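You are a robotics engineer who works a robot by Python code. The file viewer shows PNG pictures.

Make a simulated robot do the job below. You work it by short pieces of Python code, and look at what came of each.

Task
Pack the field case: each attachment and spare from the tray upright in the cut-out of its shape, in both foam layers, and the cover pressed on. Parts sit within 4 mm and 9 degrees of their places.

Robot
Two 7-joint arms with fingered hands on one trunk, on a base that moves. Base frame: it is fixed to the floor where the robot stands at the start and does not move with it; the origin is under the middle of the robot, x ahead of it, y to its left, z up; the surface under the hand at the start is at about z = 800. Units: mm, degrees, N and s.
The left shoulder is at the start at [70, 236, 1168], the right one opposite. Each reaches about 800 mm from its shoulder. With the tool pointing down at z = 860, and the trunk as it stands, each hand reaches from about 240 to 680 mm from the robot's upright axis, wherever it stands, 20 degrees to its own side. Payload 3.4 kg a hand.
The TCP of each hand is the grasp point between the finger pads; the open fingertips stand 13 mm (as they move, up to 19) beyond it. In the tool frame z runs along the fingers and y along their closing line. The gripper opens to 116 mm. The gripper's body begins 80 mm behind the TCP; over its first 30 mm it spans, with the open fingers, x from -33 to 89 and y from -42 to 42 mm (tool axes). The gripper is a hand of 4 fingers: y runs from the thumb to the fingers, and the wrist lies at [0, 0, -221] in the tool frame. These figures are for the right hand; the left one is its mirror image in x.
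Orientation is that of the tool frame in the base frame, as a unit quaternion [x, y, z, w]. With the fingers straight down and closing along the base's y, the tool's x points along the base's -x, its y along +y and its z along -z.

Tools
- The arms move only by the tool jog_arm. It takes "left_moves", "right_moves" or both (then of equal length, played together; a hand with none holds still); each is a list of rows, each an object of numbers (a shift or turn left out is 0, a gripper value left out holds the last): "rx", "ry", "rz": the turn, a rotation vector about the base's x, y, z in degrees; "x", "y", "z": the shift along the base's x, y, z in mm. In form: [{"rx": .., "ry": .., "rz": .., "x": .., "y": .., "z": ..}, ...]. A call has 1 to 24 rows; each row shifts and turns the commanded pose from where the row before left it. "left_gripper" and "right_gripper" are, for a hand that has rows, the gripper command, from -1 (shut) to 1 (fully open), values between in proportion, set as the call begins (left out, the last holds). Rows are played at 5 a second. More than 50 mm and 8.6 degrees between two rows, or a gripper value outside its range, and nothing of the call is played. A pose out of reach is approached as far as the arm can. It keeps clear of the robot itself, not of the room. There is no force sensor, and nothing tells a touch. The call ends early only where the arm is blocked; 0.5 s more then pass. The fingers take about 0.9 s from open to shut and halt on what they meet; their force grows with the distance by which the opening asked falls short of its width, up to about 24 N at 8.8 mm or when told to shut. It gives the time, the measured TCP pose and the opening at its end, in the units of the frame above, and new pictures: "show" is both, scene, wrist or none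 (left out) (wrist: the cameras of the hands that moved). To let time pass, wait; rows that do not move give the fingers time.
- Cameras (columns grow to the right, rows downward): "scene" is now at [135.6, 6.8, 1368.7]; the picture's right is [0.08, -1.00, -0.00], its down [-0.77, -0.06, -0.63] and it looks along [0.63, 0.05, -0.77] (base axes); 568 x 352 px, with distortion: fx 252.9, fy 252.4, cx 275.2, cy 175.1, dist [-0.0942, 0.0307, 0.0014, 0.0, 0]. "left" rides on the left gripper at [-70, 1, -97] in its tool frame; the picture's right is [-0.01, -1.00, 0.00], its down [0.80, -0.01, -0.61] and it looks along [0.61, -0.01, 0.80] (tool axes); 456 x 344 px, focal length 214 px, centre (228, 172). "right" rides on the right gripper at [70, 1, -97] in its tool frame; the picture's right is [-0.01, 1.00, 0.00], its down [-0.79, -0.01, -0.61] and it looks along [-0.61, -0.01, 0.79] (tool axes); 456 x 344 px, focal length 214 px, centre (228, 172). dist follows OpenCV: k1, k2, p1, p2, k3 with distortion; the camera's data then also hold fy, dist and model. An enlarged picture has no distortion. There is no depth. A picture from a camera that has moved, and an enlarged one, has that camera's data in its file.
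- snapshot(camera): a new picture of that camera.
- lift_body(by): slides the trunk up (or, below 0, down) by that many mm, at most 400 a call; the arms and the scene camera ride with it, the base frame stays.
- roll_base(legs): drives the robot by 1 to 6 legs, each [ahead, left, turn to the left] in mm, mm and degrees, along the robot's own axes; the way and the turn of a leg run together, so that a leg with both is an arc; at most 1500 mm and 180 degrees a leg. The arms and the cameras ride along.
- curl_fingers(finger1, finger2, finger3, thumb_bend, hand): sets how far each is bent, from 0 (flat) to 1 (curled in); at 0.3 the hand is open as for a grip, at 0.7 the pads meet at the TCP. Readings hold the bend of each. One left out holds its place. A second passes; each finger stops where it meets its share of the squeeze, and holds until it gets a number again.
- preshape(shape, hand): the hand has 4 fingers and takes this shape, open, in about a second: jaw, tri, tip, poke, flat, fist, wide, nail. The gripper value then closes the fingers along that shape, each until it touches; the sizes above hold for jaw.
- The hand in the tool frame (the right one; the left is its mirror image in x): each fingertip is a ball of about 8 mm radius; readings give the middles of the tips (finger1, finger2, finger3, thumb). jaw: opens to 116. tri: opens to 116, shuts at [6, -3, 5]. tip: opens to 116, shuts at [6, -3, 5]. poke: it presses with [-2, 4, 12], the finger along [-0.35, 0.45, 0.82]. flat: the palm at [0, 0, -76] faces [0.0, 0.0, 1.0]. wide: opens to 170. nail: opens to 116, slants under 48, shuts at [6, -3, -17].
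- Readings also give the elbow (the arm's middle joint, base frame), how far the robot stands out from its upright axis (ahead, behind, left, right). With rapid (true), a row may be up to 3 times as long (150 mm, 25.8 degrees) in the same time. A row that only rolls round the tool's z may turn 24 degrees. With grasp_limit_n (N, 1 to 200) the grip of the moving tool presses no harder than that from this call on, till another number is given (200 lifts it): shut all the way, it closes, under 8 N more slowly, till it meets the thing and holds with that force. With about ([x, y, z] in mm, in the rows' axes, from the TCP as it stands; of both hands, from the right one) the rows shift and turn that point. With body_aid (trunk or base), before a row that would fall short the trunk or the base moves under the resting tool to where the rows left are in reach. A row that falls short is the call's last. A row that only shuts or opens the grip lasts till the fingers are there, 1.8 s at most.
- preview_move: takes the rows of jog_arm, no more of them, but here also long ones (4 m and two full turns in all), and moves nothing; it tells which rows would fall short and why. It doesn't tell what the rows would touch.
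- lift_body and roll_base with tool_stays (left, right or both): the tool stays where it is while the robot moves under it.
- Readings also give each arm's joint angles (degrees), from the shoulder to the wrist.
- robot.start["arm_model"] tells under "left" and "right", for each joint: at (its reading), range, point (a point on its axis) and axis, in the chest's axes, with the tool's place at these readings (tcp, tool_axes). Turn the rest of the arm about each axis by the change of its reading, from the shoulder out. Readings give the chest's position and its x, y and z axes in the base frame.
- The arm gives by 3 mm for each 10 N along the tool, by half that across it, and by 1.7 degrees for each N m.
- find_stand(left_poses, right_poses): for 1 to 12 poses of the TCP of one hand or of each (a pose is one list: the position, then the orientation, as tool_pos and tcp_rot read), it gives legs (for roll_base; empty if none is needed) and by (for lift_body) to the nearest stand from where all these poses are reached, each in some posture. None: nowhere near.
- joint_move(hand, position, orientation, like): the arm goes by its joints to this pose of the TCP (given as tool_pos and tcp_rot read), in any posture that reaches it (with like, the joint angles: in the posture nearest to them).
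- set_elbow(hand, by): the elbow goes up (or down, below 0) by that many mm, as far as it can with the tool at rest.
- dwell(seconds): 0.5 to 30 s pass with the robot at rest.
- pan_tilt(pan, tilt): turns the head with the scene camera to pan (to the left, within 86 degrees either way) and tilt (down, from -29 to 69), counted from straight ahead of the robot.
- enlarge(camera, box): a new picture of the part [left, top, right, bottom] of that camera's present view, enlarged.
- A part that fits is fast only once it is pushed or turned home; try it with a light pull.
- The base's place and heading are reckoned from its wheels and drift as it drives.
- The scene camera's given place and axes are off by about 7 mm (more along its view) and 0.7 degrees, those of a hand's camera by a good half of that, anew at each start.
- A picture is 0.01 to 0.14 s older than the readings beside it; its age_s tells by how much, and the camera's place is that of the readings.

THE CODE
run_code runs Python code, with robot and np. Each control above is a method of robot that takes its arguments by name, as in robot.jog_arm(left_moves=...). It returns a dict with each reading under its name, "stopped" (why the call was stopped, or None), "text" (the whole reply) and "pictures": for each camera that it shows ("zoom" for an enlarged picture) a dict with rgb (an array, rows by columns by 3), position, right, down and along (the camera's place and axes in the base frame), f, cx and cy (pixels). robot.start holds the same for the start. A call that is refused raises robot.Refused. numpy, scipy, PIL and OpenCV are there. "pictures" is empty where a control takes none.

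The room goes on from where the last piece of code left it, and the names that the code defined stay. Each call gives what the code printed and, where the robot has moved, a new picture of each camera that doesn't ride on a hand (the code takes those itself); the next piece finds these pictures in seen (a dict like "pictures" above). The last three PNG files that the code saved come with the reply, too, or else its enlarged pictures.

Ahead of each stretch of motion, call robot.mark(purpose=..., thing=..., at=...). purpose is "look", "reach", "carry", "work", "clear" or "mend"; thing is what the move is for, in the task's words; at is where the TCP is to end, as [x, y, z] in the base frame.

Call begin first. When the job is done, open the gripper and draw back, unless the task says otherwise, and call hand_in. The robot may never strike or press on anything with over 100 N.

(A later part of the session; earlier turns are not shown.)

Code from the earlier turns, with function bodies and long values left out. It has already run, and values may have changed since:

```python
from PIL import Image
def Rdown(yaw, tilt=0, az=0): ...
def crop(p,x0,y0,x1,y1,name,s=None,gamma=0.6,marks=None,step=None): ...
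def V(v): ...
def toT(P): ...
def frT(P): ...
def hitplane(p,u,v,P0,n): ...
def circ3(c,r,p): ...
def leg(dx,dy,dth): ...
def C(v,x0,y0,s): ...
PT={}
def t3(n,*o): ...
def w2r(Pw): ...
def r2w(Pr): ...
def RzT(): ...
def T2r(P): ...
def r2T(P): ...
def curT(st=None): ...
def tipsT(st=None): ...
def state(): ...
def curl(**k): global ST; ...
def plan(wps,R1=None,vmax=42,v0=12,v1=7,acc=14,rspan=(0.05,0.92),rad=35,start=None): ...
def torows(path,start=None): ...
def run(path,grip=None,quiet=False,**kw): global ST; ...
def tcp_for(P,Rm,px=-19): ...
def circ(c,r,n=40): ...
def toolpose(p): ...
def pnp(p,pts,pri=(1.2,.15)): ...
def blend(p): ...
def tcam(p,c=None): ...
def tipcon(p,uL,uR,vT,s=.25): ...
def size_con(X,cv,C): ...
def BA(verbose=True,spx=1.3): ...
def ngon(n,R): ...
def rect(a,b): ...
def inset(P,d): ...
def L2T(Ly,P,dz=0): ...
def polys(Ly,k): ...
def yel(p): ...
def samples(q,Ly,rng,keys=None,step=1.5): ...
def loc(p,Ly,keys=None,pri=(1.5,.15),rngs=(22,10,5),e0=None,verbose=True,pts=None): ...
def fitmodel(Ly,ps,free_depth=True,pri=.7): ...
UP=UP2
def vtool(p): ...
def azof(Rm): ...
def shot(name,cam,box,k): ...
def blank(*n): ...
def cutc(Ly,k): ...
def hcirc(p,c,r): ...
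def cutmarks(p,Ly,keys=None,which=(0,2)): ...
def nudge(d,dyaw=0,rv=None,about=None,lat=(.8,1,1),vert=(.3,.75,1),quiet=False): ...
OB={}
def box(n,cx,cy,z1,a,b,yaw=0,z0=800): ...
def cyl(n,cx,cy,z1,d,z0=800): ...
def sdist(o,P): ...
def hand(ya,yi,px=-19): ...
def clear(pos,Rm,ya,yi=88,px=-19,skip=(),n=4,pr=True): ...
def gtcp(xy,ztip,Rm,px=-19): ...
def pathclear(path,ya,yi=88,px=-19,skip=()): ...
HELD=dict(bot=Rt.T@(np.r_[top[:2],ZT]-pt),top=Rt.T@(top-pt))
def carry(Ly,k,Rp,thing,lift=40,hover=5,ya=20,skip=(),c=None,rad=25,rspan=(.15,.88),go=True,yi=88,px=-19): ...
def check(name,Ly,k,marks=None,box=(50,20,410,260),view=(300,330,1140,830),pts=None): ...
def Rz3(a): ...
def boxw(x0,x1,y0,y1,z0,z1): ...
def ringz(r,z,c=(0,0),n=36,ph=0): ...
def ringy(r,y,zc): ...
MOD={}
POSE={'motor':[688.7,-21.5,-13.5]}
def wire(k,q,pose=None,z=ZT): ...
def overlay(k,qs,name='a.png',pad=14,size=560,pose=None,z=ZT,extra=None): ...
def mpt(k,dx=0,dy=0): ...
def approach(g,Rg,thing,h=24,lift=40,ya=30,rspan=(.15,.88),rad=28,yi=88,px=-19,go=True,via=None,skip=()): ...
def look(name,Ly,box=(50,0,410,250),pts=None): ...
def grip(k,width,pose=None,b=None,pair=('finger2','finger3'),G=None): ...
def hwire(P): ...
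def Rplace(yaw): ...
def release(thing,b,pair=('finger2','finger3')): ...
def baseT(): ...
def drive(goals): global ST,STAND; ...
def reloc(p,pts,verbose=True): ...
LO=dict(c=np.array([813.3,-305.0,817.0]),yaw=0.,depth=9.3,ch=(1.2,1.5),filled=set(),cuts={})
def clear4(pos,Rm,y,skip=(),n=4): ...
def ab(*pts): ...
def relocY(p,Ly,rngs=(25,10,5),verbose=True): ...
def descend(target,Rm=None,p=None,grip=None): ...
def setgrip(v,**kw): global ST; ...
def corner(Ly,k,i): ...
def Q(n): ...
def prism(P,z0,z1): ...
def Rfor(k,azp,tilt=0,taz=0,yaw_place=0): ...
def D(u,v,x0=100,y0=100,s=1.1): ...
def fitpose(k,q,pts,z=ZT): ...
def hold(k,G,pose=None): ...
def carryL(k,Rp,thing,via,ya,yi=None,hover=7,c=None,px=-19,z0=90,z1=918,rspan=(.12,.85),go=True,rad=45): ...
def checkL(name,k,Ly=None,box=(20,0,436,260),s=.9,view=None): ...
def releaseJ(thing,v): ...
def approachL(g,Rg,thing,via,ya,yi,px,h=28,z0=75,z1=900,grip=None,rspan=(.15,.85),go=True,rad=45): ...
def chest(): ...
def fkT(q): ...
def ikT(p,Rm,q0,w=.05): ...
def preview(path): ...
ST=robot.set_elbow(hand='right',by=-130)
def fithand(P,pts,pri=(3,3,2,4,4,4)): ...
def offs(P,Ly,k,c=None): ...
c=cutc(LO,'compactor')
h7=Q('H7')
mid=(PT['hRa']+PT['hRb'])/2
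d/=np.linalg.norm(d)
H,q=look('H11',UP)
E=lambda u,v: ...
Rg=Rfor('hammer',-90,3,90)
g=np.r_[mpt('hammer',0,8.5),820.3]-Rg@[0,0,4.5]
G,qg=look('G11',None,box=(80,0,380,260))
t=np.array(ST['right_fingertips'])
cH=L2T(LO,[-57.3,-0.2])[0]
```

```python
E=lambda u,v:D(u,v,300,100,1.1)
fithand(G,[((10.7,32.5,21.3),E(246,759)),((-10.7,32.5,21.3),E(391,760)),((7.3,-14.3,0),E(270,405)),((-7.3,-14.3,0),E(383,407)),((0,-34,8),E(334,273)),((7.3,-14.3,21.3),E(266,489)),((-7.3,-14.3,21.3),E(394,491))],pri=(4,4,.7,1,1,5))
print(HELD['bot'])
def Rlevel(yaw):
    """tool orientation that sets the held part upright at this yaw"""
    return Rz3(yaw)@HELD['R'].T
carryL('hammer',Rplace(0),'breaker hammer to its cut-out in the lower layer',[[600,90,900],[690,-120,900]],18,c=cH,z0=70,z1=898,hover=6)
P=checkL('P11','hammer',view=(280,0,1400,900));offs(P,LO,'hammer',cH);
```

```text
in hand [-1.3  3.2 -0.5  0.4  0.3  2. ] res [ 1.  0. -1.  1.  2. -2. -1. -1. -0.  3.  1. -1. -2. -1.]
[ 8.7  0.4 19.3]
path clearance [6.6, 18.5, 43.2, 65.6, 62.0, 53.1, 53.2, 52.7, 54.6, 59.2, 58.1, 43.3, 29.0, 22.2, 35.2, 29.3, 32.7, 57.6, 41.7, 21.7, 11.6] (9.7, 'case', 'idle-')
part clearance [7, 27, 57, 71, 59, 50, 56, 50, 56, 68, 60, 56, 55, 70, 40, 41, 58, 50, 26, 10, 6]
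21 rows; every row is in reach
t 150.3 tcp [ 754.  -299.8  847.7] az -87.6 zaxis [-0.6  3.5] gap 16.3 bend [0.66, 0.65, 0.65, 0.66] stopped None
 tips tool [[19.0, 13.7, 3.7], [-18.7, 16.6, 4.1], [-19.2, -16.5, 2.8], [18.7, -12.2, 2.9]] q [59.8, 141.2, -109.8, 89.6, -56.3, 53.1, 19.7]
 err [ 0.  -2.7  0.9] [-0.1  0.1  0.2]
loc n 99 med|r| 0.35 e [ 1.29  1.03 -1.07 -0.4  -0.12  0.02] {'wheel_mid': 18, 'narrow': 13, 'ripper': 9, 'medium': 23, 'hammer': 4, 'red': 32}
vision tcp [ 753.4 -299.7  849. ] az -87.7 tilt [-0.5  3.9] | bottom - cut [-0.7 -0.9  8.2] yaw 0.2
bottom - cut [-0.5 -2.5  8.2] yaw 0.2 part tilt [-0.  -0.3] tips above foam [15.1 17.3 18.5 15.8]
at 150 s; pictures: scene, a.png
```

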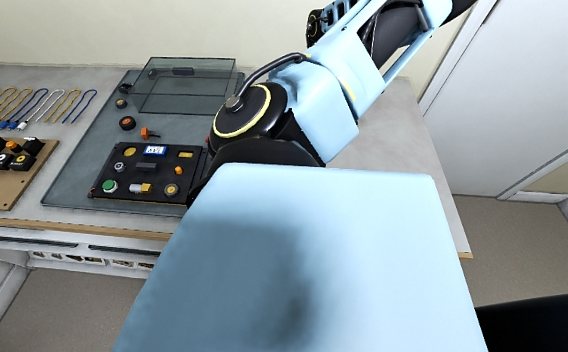

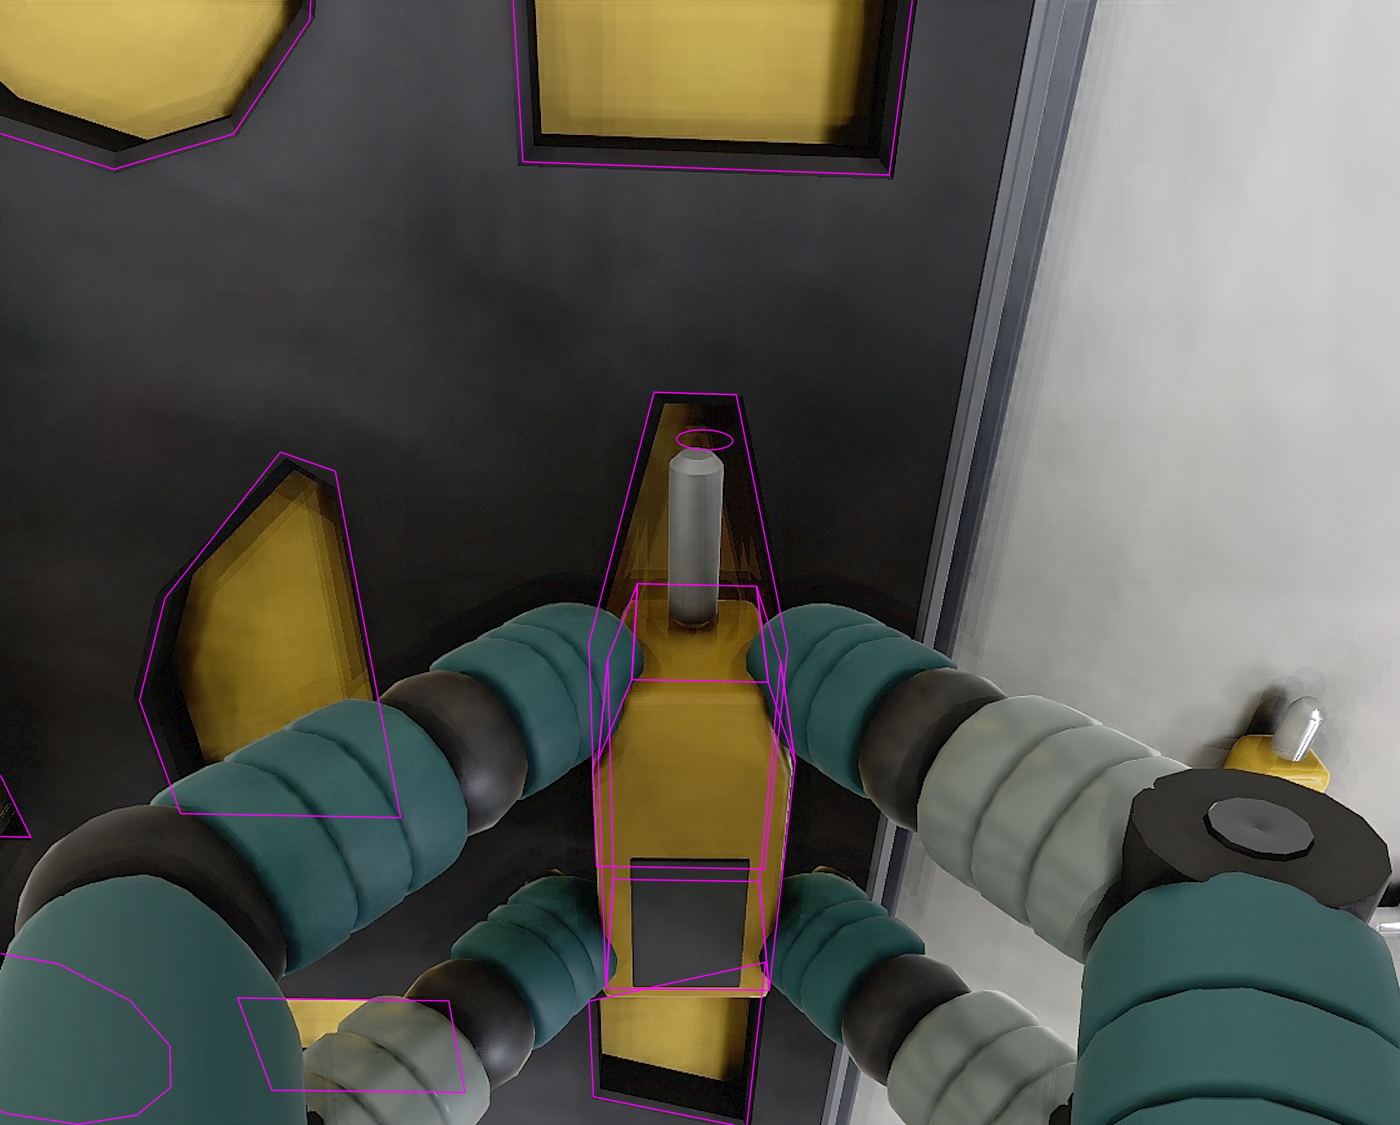

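```python
E=lambda u,v:D(u,v,280,0,1.25)
fithand(P,[((10.7,32.5,21.3),E(605,995)),((-10.7,32.5,21.3),E(769,997)),((7.3,-14.3,0),E(632,600)),((-7.3,-14.3,0),E(757,602)),((0,-34,8),E(696,454)),((-10.7,-4.2,21.3),E(793,770))],pri=(3,2,.7,1,1.5,3))
b=offs(P,LO,'hammer',cH);pt,Rt=vtool(P);yaw=azof(Rt@HELD['R'])
tipz=(pt+np.array(ST['right_fingertips'])@Rt.T)[:,2].min()-8-LO['c'][2]
print('move',-b[0],-b[1],-(tipz-1.2),'yaw',-yaw)
assert np.abs(b[:2]).max()<3 and abs(yaw)<3
nudge([-b[0],-b[1],-min(tipz-1.2,b[2]+7)],dyaw=-yaw,about=Rt@HELD['bot'],lat=(.8,1,1,1),vert=(.1,.45,.8,1))
releaseJ('breaker hammer',-0.45)
```

```text
in hand [-1.7 -0.2  0.4 -0.1 -0.6 -0.6] res [ 2.  2. -0.  1.  0. -3. -2. -3.  2.  1. -2.  2.]
bottom - cut [-0.4 -0.6  7.9] yaw 0.8 part tilt [ 0.1 -0.9] tips above foam [15.1 17.3 18.5 15.8]
move 0.4030648421381784 0.6276448827803733 -13.933719704868327 yaw -0.8102800197357156
t 151.3 tcp [ 753.  -298.5  833.9] az -88.8 zaxis [-0.5  3.5] gap 16.6 bend [0.66, 0.65, 0.65, 0.65] stopped None
 tips tool [[19.0, 13.7, 3.7], [-18.7, 16.6, 4.1], [-19.0, -14.4, 4.1], [18.7, -12.2, 2.9]] q [60.6, 139.3, -111.8, 88.6, -56.2, 51.4, 20.9]
 err [-1.4  0.7  0.1] [-0.1 -0.1 -0.3]
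t 152.9 tcp [ 753.  -298.6  833.9] az -88.8 zaxis [-0.4  3.5] gap 29.5 bend [0.63, 0.63, 0.63, 0.59] stopped None
 tips tool [[18.9, 18.1, 2.6], [-19.1, 19.1, 2.6], [-19.5, -18.6, 3.1], [18.7, -21.2, 3.9]] q [60.5, 139.4, -111.8, 88.7, -56.3, 51.3, 21.0]
at 153 s; pictures: scene, b.png
```

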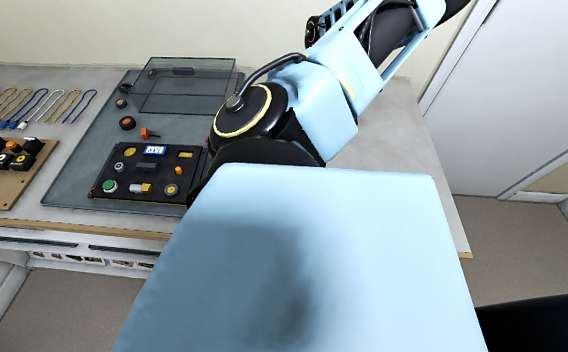

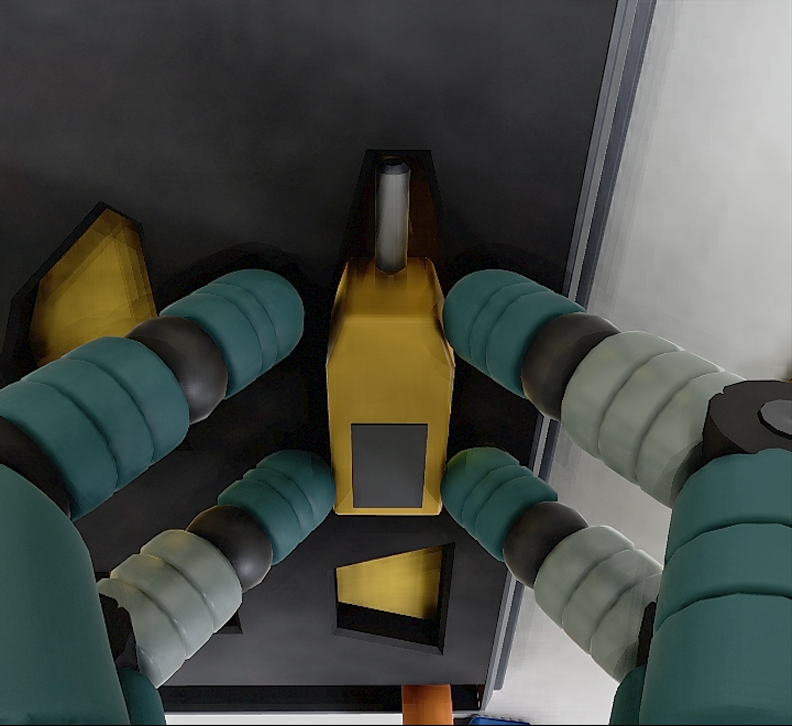

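```python
curl(finger1=0.05,thumb_bend=0.05,finger2=0.575,finger3=0.575)
P2,qq=look('P11b',LO,box=(60,0,400,260))
crop(P2,300,100,1100,900,'b.png',s=1.2,marks=wire('hammer',qq,[cH[0],cH[1],0],LO['c'][2]-9.3)+cutmarks(P2,LO,which=(0,)))
MOD['ripper']=boxw(-13.5,13.5,10,24,0,24)+prism([(13,10),(13,6),(7,-7.5),(-10,-24.3),(-13,-23),(-3.5,-5.5),(-3,10)],0,9)
POSE['ripper']=[627.0,146.2,16]
overlay('ripper',[Q('H6'),Q('H10'),V('S1')],'c.png',size=520)
```

```text
t 155.3 tcp [ 754.6 -298.6  832.9] az -88.8 zaxis [-0.5  3.5] gap 151.4 bend [0.17, 0.57, 0.57, 0.13] stopped None
 tips tool [[19.3, 78.6, -3.3], [-18.7, 26.7, 4.0], [-19.1, -26.8, 4.9], [20.2, -87.5, -7.6]] q [60.6, 139.2, -111.8, 88.7, -56.3, 51.2, 21.0]
loc n 116 med|r| 0.43 e [ 0.14  0.4   0.03 -0.41 -0.17 -0.01] {'wheel_mid': 18, 'narrow': 2, 'ripper': 7, 'medium': 23, 'hammer': 26, 'red': 40}
vision tcp [ 754.5 -297.5  834. ] az -88.8 tilt [-0.3  3.9]
crop origin 539.0 84.0 scale 1.099
crop origin 581.0 643.0 scale 1.610
crop origin 402.0 399.0 scale 3.514
at 155 s; pictures: scene, b.png, c.png
```

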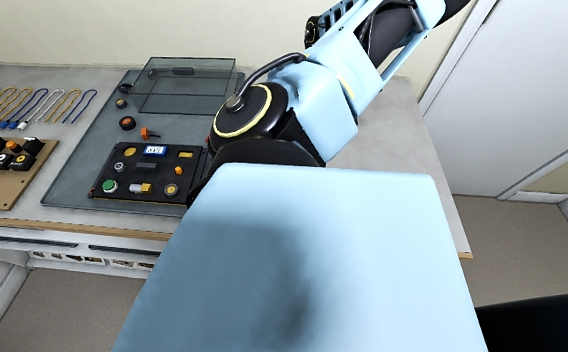

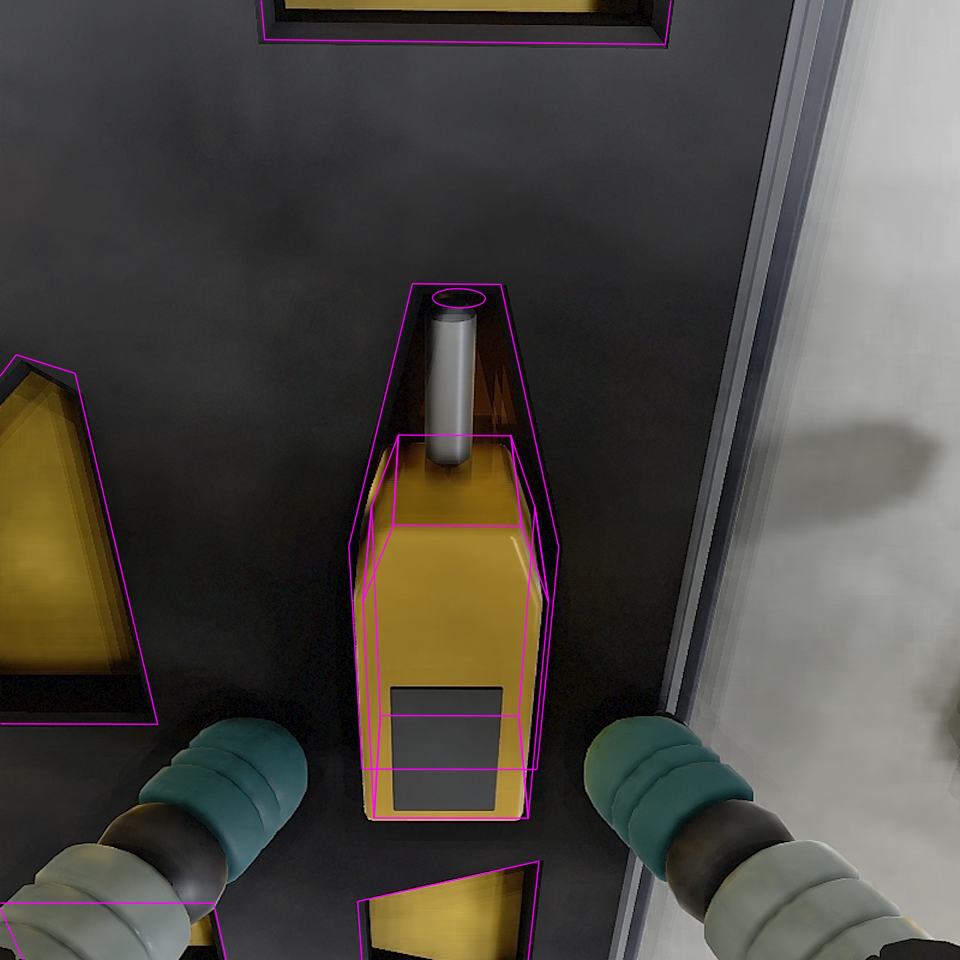

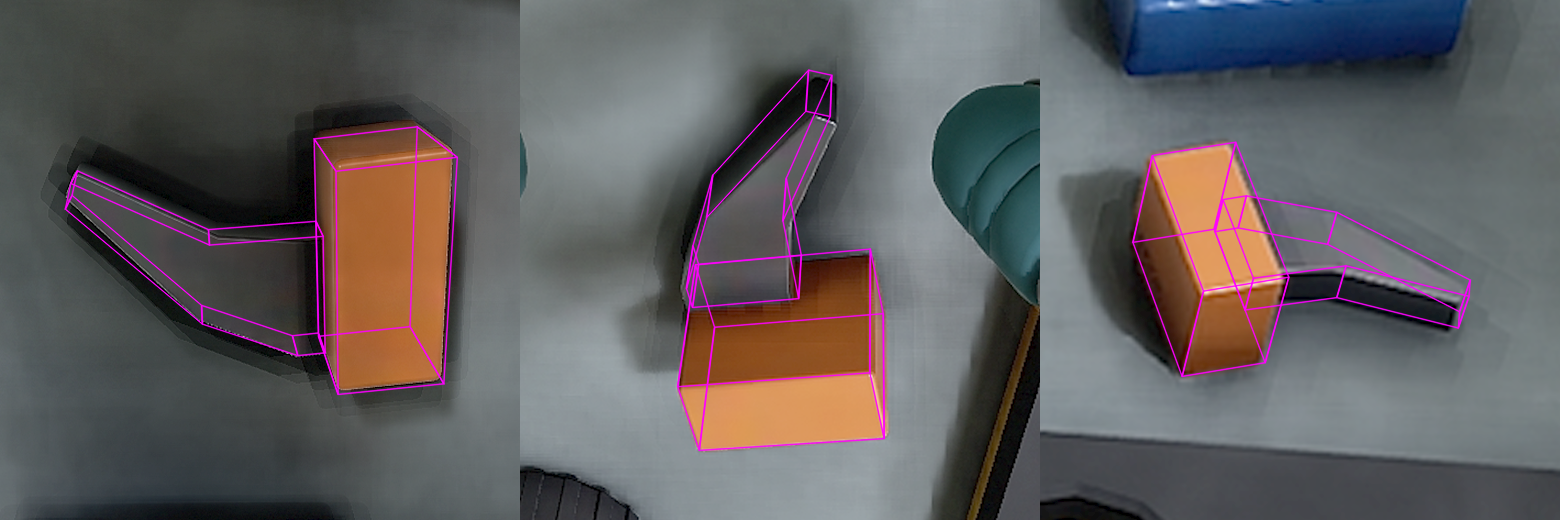

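```python
LO['filled'].add('hammer');box('hammer',cH[0],cH[1]+9,834,21.4,47,0)
POSE['ripper']=[626.7,146.0,16];box('ripper',*mpt('ripper',0,17),828.2,27,14,16);box('tooth',*mpt('ripper',3,0),813.7,20,22,16)
Rg=Rfor('ripper',-180);g=gtcp(mpt('ripper',0.5,17),823.2,Rg);clear(g,Rg,26.7)
Rp=Rdown(-180);cR=L2T(LO,[.7,-.55])[0];clear(gtcp(cR[:2]+[.5,17],830.7,Rp),Rp,26.7)
approachL(g,Rg,'ripper on the tray',[[640,-110,905]],27,88,-19,z1=890,z0=75,h=26,rspan=(.25,.88))
H,q=look('H12',UP);crop(H,100,50,1340,900,'a.png',s=1.1,marks=wire('ripper',q));
```

```text
[(2.8, 'tooth', 'act-'), (11.4, 'ripper', 'act-'), (12.3, 'tray', 'act+'), (14.3, 'upper', 'idle+')]
[(3.0, 'case', 'act+'), (25.0, 'postFL', 'idle+'), (27.3, 'pinFL', 'idle+'), (32.9, 'wide', 'act-')]
path clearance [2.7, 9.2, 26.5, 48.7, 64.8, 43.3, 37.4, 49.1, 45.8, 51.5, 46.5, 51.3, 56.9, 63.3, 62.7, 48.8, 39.0, 29.0, 23.1] (22.0, 'ripper', 'act-')
19 rows; every row is in reach
t 159.7 tcp [604.  159.1 854.6] az -163.9 zaxis [ 0.1 -0.1] gap 160.8 bend [0.05, 0.57, 0.57, 0.13] stopped None
 tips tool [[18.8, 87.9, -8.3], [-18.7, 26.7, 4.0], [-19.1, -26.8, 4.9], [20.2, -87.5, -7.6]] q [-43.8, 124.2, 3.0, 80.1, -51.2, 54.3, 156.3]
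 err [-0.2  1.8 -1.3] [-0.1 -0.1  0.1]
loc n 33 med|r| 0.15 e [ 0.38  0.79  2.02 -0.01  0.01  0.01] {'sw_far': 33}
vision tcp [605.6 159.9 853. ] az -163.9 tilt [ 0.2 -0.1]
at 160 s; pictures: scene, a.png
```

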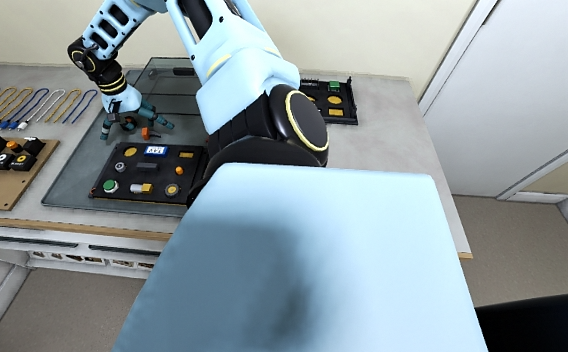

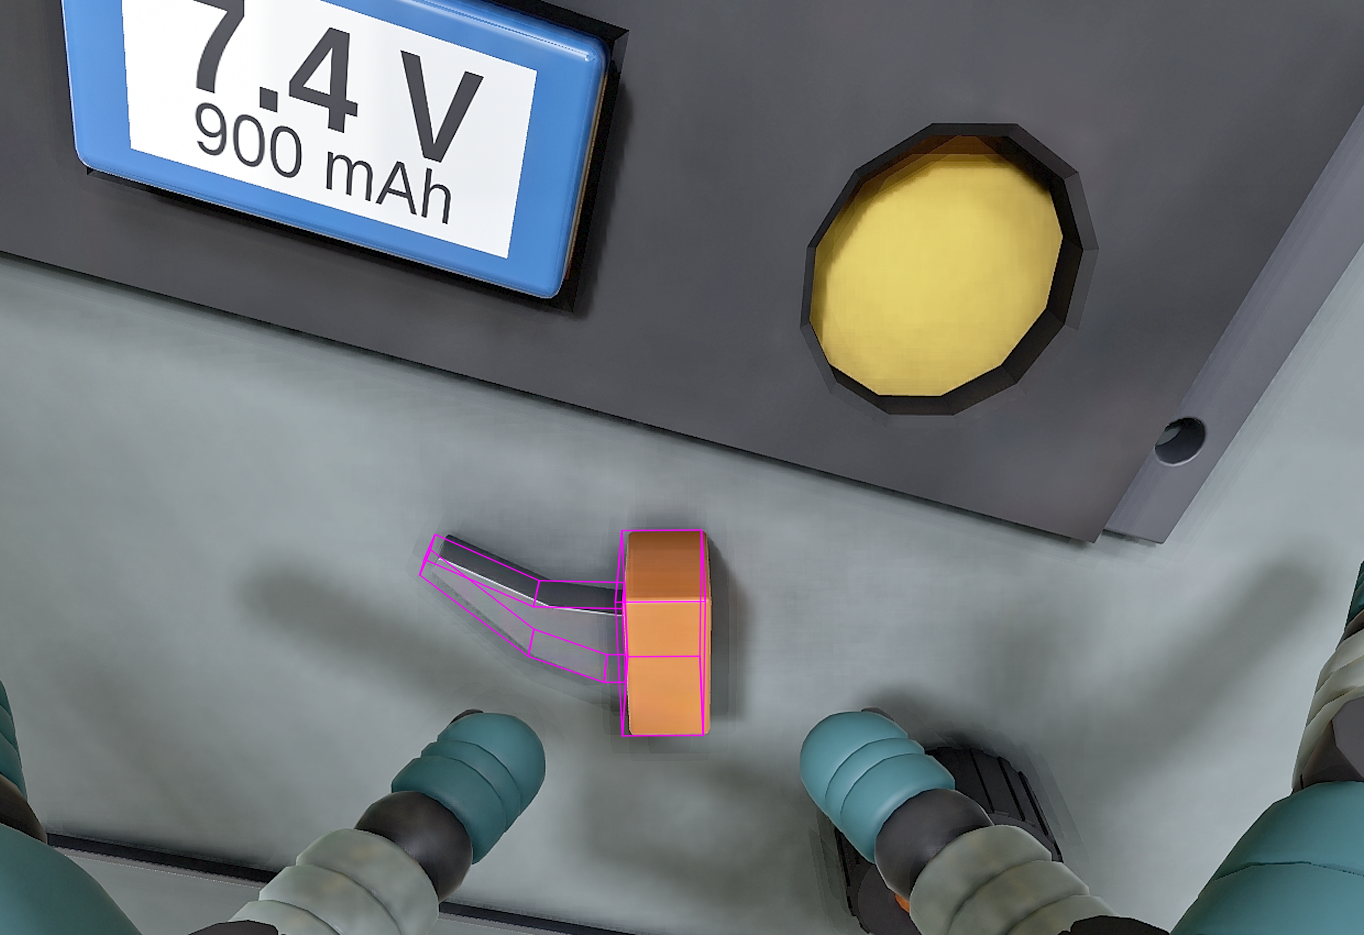

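```python
MOD['ripper']=boxw(-13.5,13.5,10,24,0,24)+prism([(13,10),(13,6),(7,-7),(-9.7,-23.3),(-12.7,-22.3),(-3,-5.2),(-2.5,10)],0,9.5)
POSE['ripper']=list(mpt('ripper',0,.8))+[16]
g=gtcp(mpt('ripper',0.8,17),823.0,Rg);descend(g,Rg,H)
grip('ripper',14);del OB['ripper'],OB['tooth']
G,qg=look('G12',UP,box=(100,20,400,260));crop(G,250,400,750,800,'b.png',s=1.6,marks=hwire(G));
carryL('ripper',Rplace(0),'ripper to its cut-out in the lower layer',[[740,-40,935]],13,88,c=cR,z0=95,z1=905,hover=6,go=False)
```

```text
shift [ -1.3  -1.8 -23.3] turn [ 0.   0.  -0.1]
t 160.9 tcp [602.1 157.1 834.1] az -163.9 zaxis [ 0.2 -0.1] gap 160.8 bend [0.05, 0.57, 0.57, 0.13] stopped None
 tips tool [[18.8, 87.9, -8.3], [-18.7, 26.7, 4.0], [-19.1, -26.8, 4.9], [20.2, -87.5, -7.6]] q [-48.0, 124.2, 4.1, 79.4, -50.8, 51.5, 156.2]
 err [-0.6 -0.2  2.8] [ 0.  -0.1  0.1]
t 161.8 tcp [601.8 157.3 834.2] az -163.9 zaxis [ 0.2 -0.1] gap 160.8 bend [0.05, 0.67, 0.67, 0.13] stopped None
 tips tool [[18.8, 87.9, -8.3], [-19.6, 13.3, 3.8], [-18.8, -12.0, 4.3], [20.2, -87.5, -7.6]] q [-48.0, 124.2, 4.1, 79.4, -50.8, 51.5, 156.2]
pinch gap 9.3 for width 14
held [-20.7 -16.9  30.1]
loc n 32 med|r| 0.25 e [ 0.87  1.47  3.17 -0.01  0.01  0.01] {'sw_far': 32}
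vision tcp [605.  158.4 831.6] az -163.9 tilt [ 0.2 -0.1]
path clearance [18.8, 31.9, 51.8, 82.1, 71.2, 52.6, 39.7, 37.9, 37.7, 34.7, 43.7, 41.6, 62.6, 50.8, 38.0, 29.0, 23.3] (21.4, 'case', 'act+')
part clearance [7, 26, 58, 79, 56, 34, 22, 23, 23, 56, 52, 59, 61, 50, 26, 10, 6]
17 rows; every row is in reach
at 162 s; pictures: scene, b.png
```

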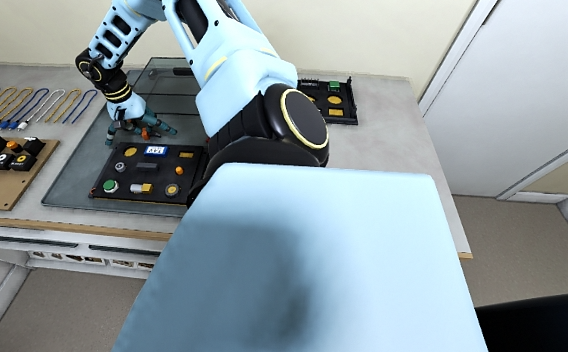

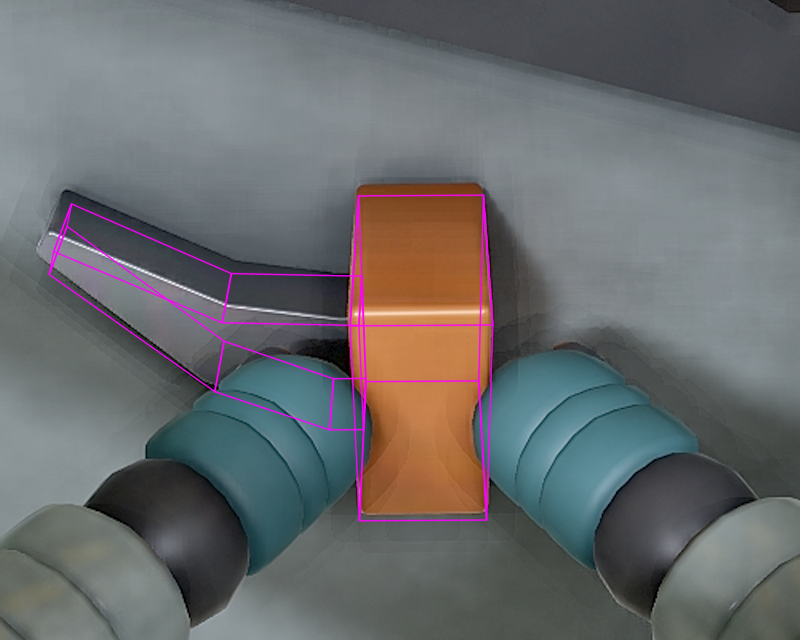

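```python
robot.mark(purpose='mend',thing='grip on the ripper',at=(np.array(ST['right_tool_pos'])-[0,0,3.5]).tolist())
curl(finger2=0.615,finger3=0.615)
nudge([-.5,0,-3.5],lat=(1,),vert=(1,))
curl(finger2=0.74,finger3=0.74)
G,qg=look('G12',UP,box=(100,20,400,260));hold('ripper',G);crop(G,250,400,750,800,'b.png',s=1.6,marks=hwire(G));
```

```text
t 162.9 tcp [601.8 157.2 833.9] az -163.9 zaxis [ 0.2 -0.1] gap 160.8 bend [0.05, 0.61, 0.61, 0.13] stopped None
 tips tool [[18.8, 87.9, -8.3], [-19.0, 22.0, 3.9], [-19.4, -20.0, 4.2], [20.2, -87.5, -7.6]] q [-48.0, 124.2, 4.2, 79.4, -50.8, 51.5, 156.2]
t 163.6 tcp [601.9 156.4 828.8] az -163.9 zaxis [ 0.1 -0.1] gap 160.8 bend [0.05, 0.61, 0.61, 0.13] stopped None
 tips tool [[18.8, 87.9, -8.3], [-19.0, 22.0, 3.9], [-18.5, -21.7, 5.2], [20.2, -87.5, -7.6]] q [-48.7, 124.2, 4.3, 79.3, -50.8, 51.0, 156.2]
 err [ 0.6 -0.8 -1.6] [-0.   0.1 -0. ]
t 164.7 tcp [601.9 156.3 828.6] az -163.9 zaxis [ 0.2 -0.1] gap 160.8 bend [0.05, 0.67, 0.67, 0.13] stopped None
 tips tool [[18.8, 87.9, -8.3], [-19.4, 12.8, 3.5], [-19.4, -12.9, 3.5], [20.2, -87.5, -7.6]] q [-48.7, 124.2, 4.3, 79.4, -50.8, 51.0, 156.2]
loc n 32 med|r| 0.30 e [ 0.73  1.5   2.02 -0.01  0.01  0.01] {'sw_far': 32}
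vision tcp [604.8 157.7 827.8] az -163.8 tilt [ 0.2 -0.1]
held [-17.7 -16.4  23.7]
at 165 s; pictures: scene, b.png
```

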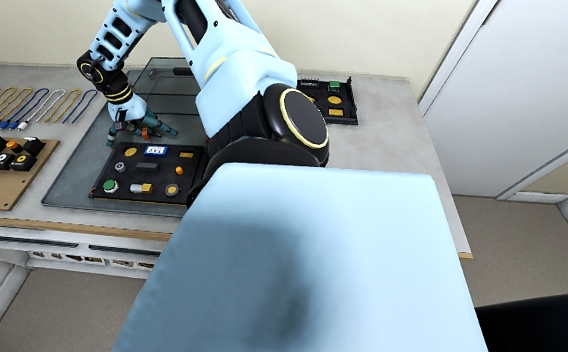

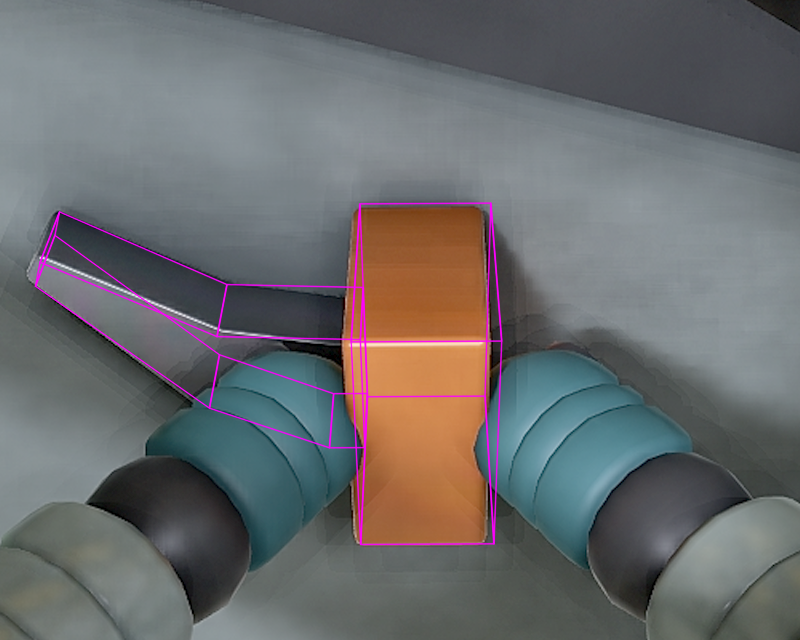

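```python
HELD['bot']+=np.array([-.2,-.7,0])
carryL('ripper',Rplace(0),'ripper to its cut-out in the lower layer',[[740,-40,935]],13,88,c=cR,z0=95,z1=905,hover=6)
P=checkL('P12','ripper',view=(280,200,1400,950));offs(P,LO,'ripper',cR);
```

```text
path clearance [13.2, 26.5, 47.5, 80.4, 68.4, 49.5, 37.1, 36.7, 37.2, 34.6, 43.2, 42.9, 65.6, 49.2, 36.7, 27.2, 16.9] (14.9, 'case', 'act+')
part clearance [8, 27, 60, 82, 58, 37, 27, 29, 31, 62, 55, 64, 67, 53, 27, 10, 6]
17 rows; every row is in reach
t 168.6 tcp [ 795.2 -287.8  851.6] az -179.7 zaxis [-0.   0.1] gap 160.8 bend [0.05, 0.67, 0.67, 0.13] stopped None
 tips tool [[18.8, 87.9, -8.3], [-19.4, 12.8, 3.5], [-19.4, -12.9, 3.5], [20.2, -87.5, -7.6]] q [42.9, 129.0, -108.0, 78.5, -37.8, 49.7, 103.9]
 err [ 1.5 -0.   1. ] [0.3 0.2 0.1]
loc n 211 med|r| 0.29 e [ 0.17  1.31 -1.38  0.01  0.34  0.24] {'wheel_mid': 50, 'narrow': 28, 'ripper': 47, 'medium': 43, 'red': 43}
vision tcp [ 795.7 -286.7  853. ] az -179.6 tilt [-0.   0.5] | bottom - cut [2.3 1.9 8.1] yaw 0.2
bottom - cut [2.  1.4 8.1] yaw 0.2 part tilt [ 0.2 -0.7] tips above foam [33.1 20.6 20.4 30.8]
at 169 s; pictures: scene, a.png
```

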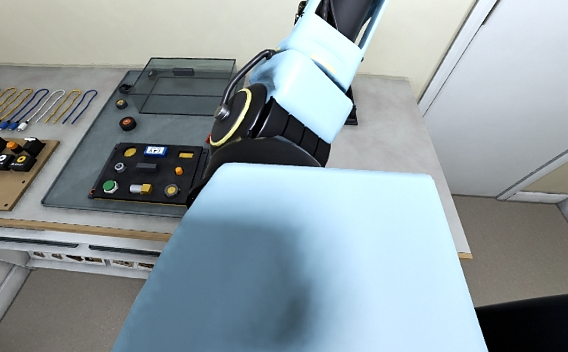

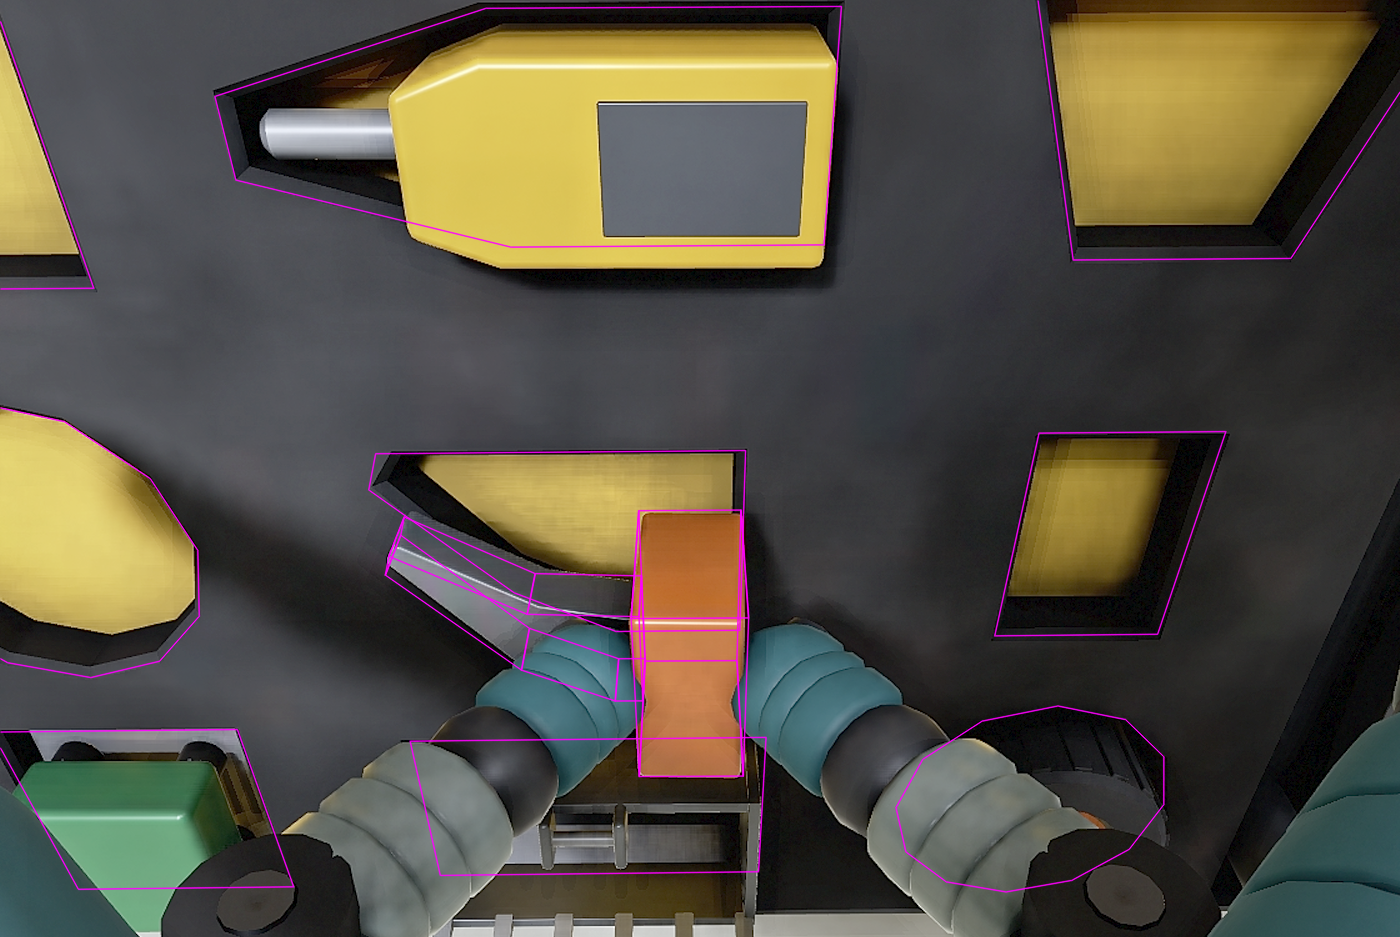

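```python
nudge([-2.0,-1.6,-15.8],lat=(.8,1,1,1),vert=(.1,.45,.8,1),quiet=True)
release('ripper',0.58)
MOD['narrow']=boxw(-15.5,15.5,-10.5,10.5,0,22);POSE['narrow']=[559.3,-61.2,-8.5]
overlay('narrow',[V('R1'),V('R0'),V('S1')],'c.png',size=520)
```

```text
t 170.8 tcp [ 791.6 -289.4  836.2] az -179.7 zaxis [0.1 0.1] gap 160.8 bend [0.05, 0.57, 0.57, 0.13] stopped None
 tips tool [[18.8, 87.9, -8.3], [-18.7, 26.5, 4.1], [-19.3, -27.9, 4.2], [20.2, -87.5, -7.6]] q [45.2, 127.9, -110.4, 78.5, -39.1, 48.0, 104.5]
crop origin 233.0 187.0 scale 3.444
crop origin 653.0 390.0 scale 3.824
crop origin 819.0 539.0 scale 4.062
at 171 s; pictures: scene, b.png, c.png
```

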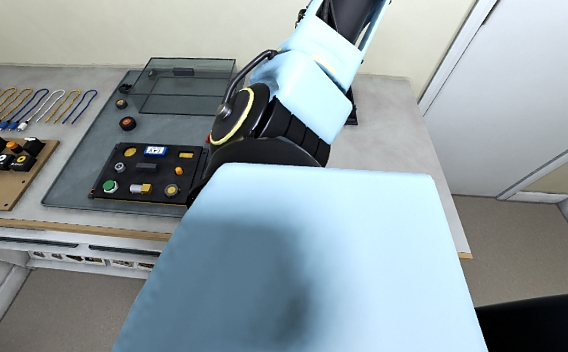

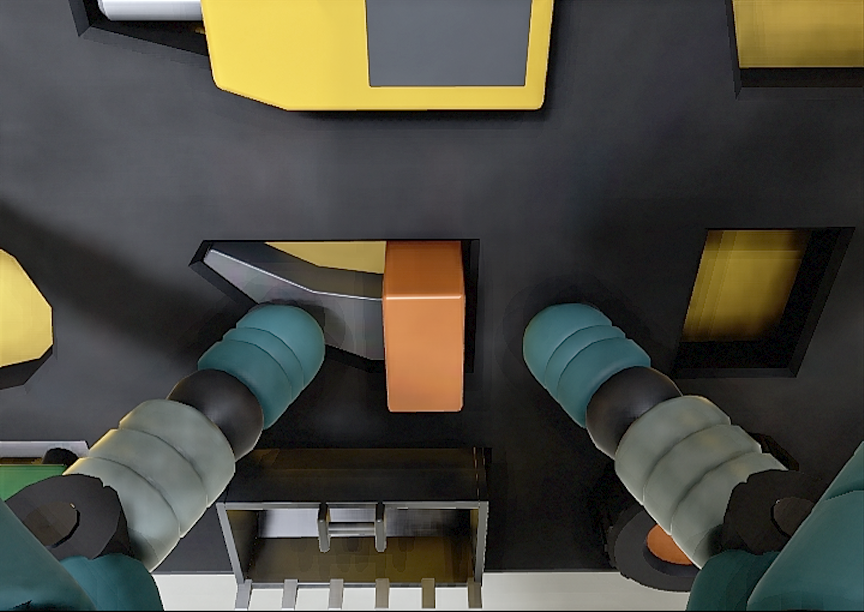

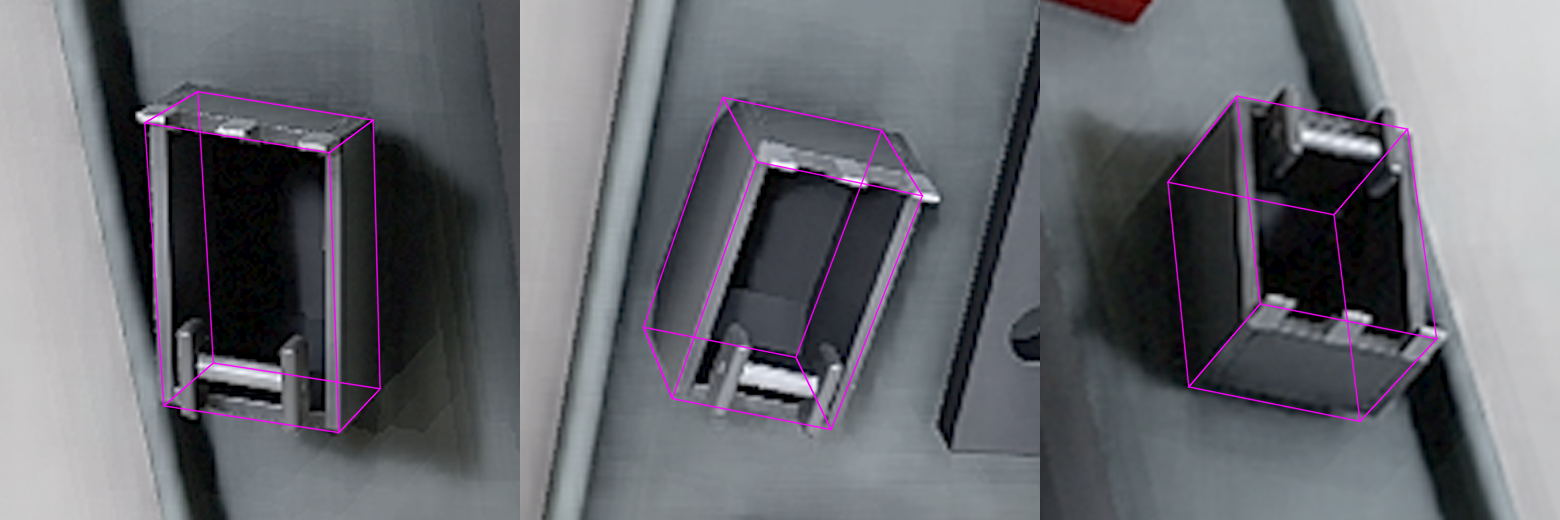

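```python
LO['filled'].add('ripper');box('ripper',cR[0],cR[1]+17,836,27,14,0)
MOD['narrow']=boxw(-15.5,15.5,-10.6,10.6,0,20.5);POSE['narrow']=[558.8,-61.2,-8.5]
MOD['red']=prism([(-12.7,21),(12.7,11.5),(12.7,-11.5),(-12.7,-21)],0,7)+boxw(-10.5,10.5,6.5,10.5,7,24)+boxw(-10.5,10.5,-10.5,-6.5,7,24);POSE['red']=[618.7,-38.2,-15.5]
box('narrow',558.8,-61.2,829,31,21.2,-8.5);box('rimR',655,-77,810,560,7)
Rg=Rfor('narrow',-180);g=gtcp(mpt('narrow',1,-1.5),819.7,Rg);clear(g,Rg,27)
Rp=Rdown(-180);cN=cutc(LO,'narrow');gp=gtcp(cN[:2]+[1,0],829.8,Rp);clear(gp,Rp,25)
Rg2=Rfor('red',-180);g2=gtcp(mpt('red',2,0),822.5,Rg2);clear(g2,Rg2,25,skip=['narrow'])
cD=L2T(LO,[-57.2,79.7])[0];gp2=gtcp(cD[:2]+[2,0],830.5,Rp);clear(gp2,Rp,23)
up=lambda p,z:np.r_[p[:2],z]
seq=[(up(curT()[0],905),Rp),(np.array([660,-140,905]),Rp),(up(g,890),Rg),(g,Rg),(up(g,890),Rg),(np.array([680,-160,905]),Rp),(up(gp,905),Rp),(gp,Rp),(up(gp,905),Rp),(np.array([680,-160,905]),Rp),(up(g2,890),Rg2),(g2,Rg2),(up(g2,895),Rg2),(np.array([670,-160,905]),Rp),(up(gp2,905),Rp),(gp2,Rp)]
print(robot.preview_move(right_moves=torows(seq))['text'].split('\n')[0])
Image.fromarray(np.zeros((4,4,3),np.uint8)).save('a.png')
```

```text
[(1.9, 'strips', 'act+'), (6.2, 'rimR', 'act-'), (6.6, 'narrow', 'act+'), (7.3, 'upper', 'idle+')]
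[(1.9, 'case', 'act+'), (6.2, 'hammer', 'idle-'), (17.3, 'ripper', 'act-'), (27.2, 'pinFL', 'idle+')]
[(3.7, 'redplate', 'act+'), (5.3, 'red', 'act+'), (9.2, 'rimR', 'act-'), (11.4, 'tray', 'act+')]
[(2.2, 'case', 'act+'), (3.5, 'pinFL', 'act+'), (5.5, 'postFL', 'act+'), (11.8, 'hammer', 'act-')]
right hand would fall short: row 3, 5 (row 3: joint 2, 7 at its end (1 is at the shoulder); short by 13.0 mm and 1.0 degrees; another posture of the arm reaches the last pose; with body_aid the robot looks for a place from which the rows are in reach)
at 171 s; pictures: scene
```

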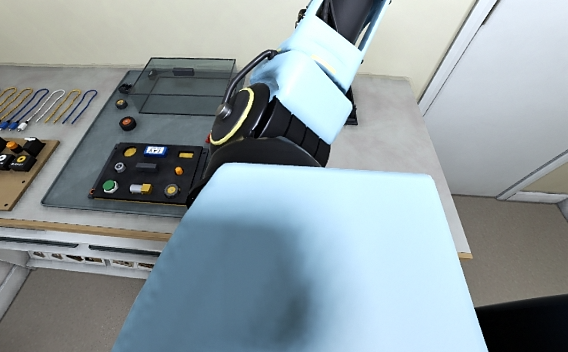

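```python
for tl in (8,12):
    Rg=Rfor('narrow',-180,tl,180);g=gtcp(mpt('narrow',1,-1.5),819.7,Rg);clear(g,Rg,27)
    Rp=Rdown(-180,tl,180);gp=gtcp(cN[:2]+[1,0],829.8,Rp);clear(gp,Rp,25)
    Rg2=Rfor('red',-180,tl,180);g2=gtcp(mpt('red',1,0),822.5,Rg2);clear(g2,Rg2,25,skip=['narrow'])
    gp2=gtcp(cD[:2]+[1,0],830.5,Rp);clear(gp2,Rp,23)
    seq=[(up(curT()[0],905),Rdown(-180)),(np.array([670,-140,905]),Rp),(up(g,885),Rg),(g,Rg),(up(g,885),Rg),(np.array([680,-160,905]),Rp),(up(gp,905),Rp),(gp,Rp),(up(gp,905),Rp),(np.array([680,-160,905]),Rp),(up(g2,890),Rg2),(g2,Rg2),(up(g2,895),Rg2),(np.array([670,-160,905]),Rp),(up(gp2,905),Rp),(gp2,Rp)]
    print(tl,robot.preview_move(right_moves=torows(seq))['text'].split('\n')[0])
Image.fromarray(np.zeros((4,4,3),np.uint8)).save('a.png')
```

```text
[(1.9, 'strips', 'act+'), (6.3, 'rimR', 'act-'), (6.6, 'narrow', 'act+'), (8.9, 'tray', 'act+')]
[(1.8, 'case', 'act+'), (11.7, 'hammer', 'idle-'), (17.3, 'ripper', 'act-'), (32.5, 'wheel_far', 'act+')]
[(3.7, 'redplate', 'act+'), (5.3, 'red', 'act+'), (9.3, 'rimR', 'act-'), (11.3, 'tray', 'act+')]
[(2.2, 'case', 'act+'), (5.9, 'pinFL', 'act+'), (6.9, 'postFL', 'act+'), (11.8, 'hammer', 'act-')]
8 every row is in reach
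[(1.9, 'strips', 'act+'), (6.2, 'rimR', 'act-'), (6.6, 'narrow', 'act+'), (8.9, 'tray', 'act+')]
[(1.8, 'case', 'act+'), (14.5, 'hammer', 'idle-'), (17.2, 'ripper', 'act-'), (32.0, 'wide', 'act-')]
[(3.7, 'redplate', 'act+'), (5.3, 'red', 'act+'), (9.3, 'rimR', 'act-'), (11.3, 'tray', 'act+')]
[(2.2, 'case', 'act+'), (7.6, 'pinFL', 'act+'), (7.8, 'postFL', 'act+'), (11.7, 'hammer', 'act-')]
12 every row is in reach
at 171 s; pictures: scene
```

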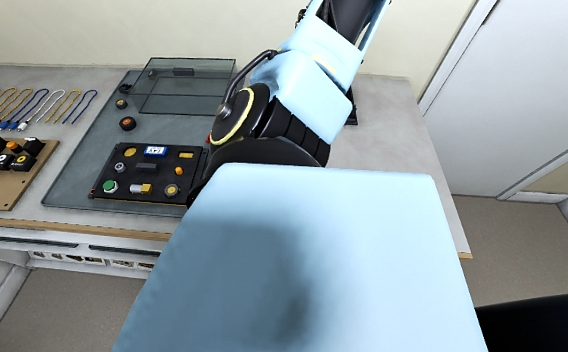

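```python
Rg=Rfor('narrow',-180,12,180);g=gtcp(mpt('narrow',1,-1.5),819.5,Rg)
approachL(g,Rg,'narrow bucket on the tray',[[670,-170,908]],27,88,-19,z1=890,z0=72,h=26,rspan=(.15,.6))
H,q=look('H13',UP);crop(H,100,50,1340,900,'a.png',s=1.1,marks=wire('narrow',q)+wire('red',q)+cutmarks(H,UP,which=(0,)));
```

```text
path clearance [5.7, 14.3, 33.1, 43.9, 48.1, 34.0, 51.0, 71.9, 69.6, 53.7, 37.5, 24.3, 16.7] (15.2, 'narrow', 'act+')
13 rows; every row is in reach
t 173.8 tcp [544.6 -60.6 857.1] az 171.1 zaxis [-11.6   1.6] gap 160.8 bend [0.05, 0.57, 0.57, 0.13] stopped None
 tips tool [[18.8, 87.9, -8.3], [-19.5, 27.6, 4.7], [-19.3, -27.9, 4.2], [20.2, -87.5, -7.6]] q [7.9, 134.8, -60.7, 124.8, -39.4, 34.4, 160.5]
 err [ 2.  -0.3  1.1] [-0.2 -0.2 -0.3]
loc n 62 med|r| 0.13 e [ 1.16  1.32  1.25 -0.    0.    0.  ] {'servo': 62}
vision tcp [546.4 -59.5 855.6] az 171.2 tilt [-11.6   1.5]
at 174 s; pictures: scene, a.png
```

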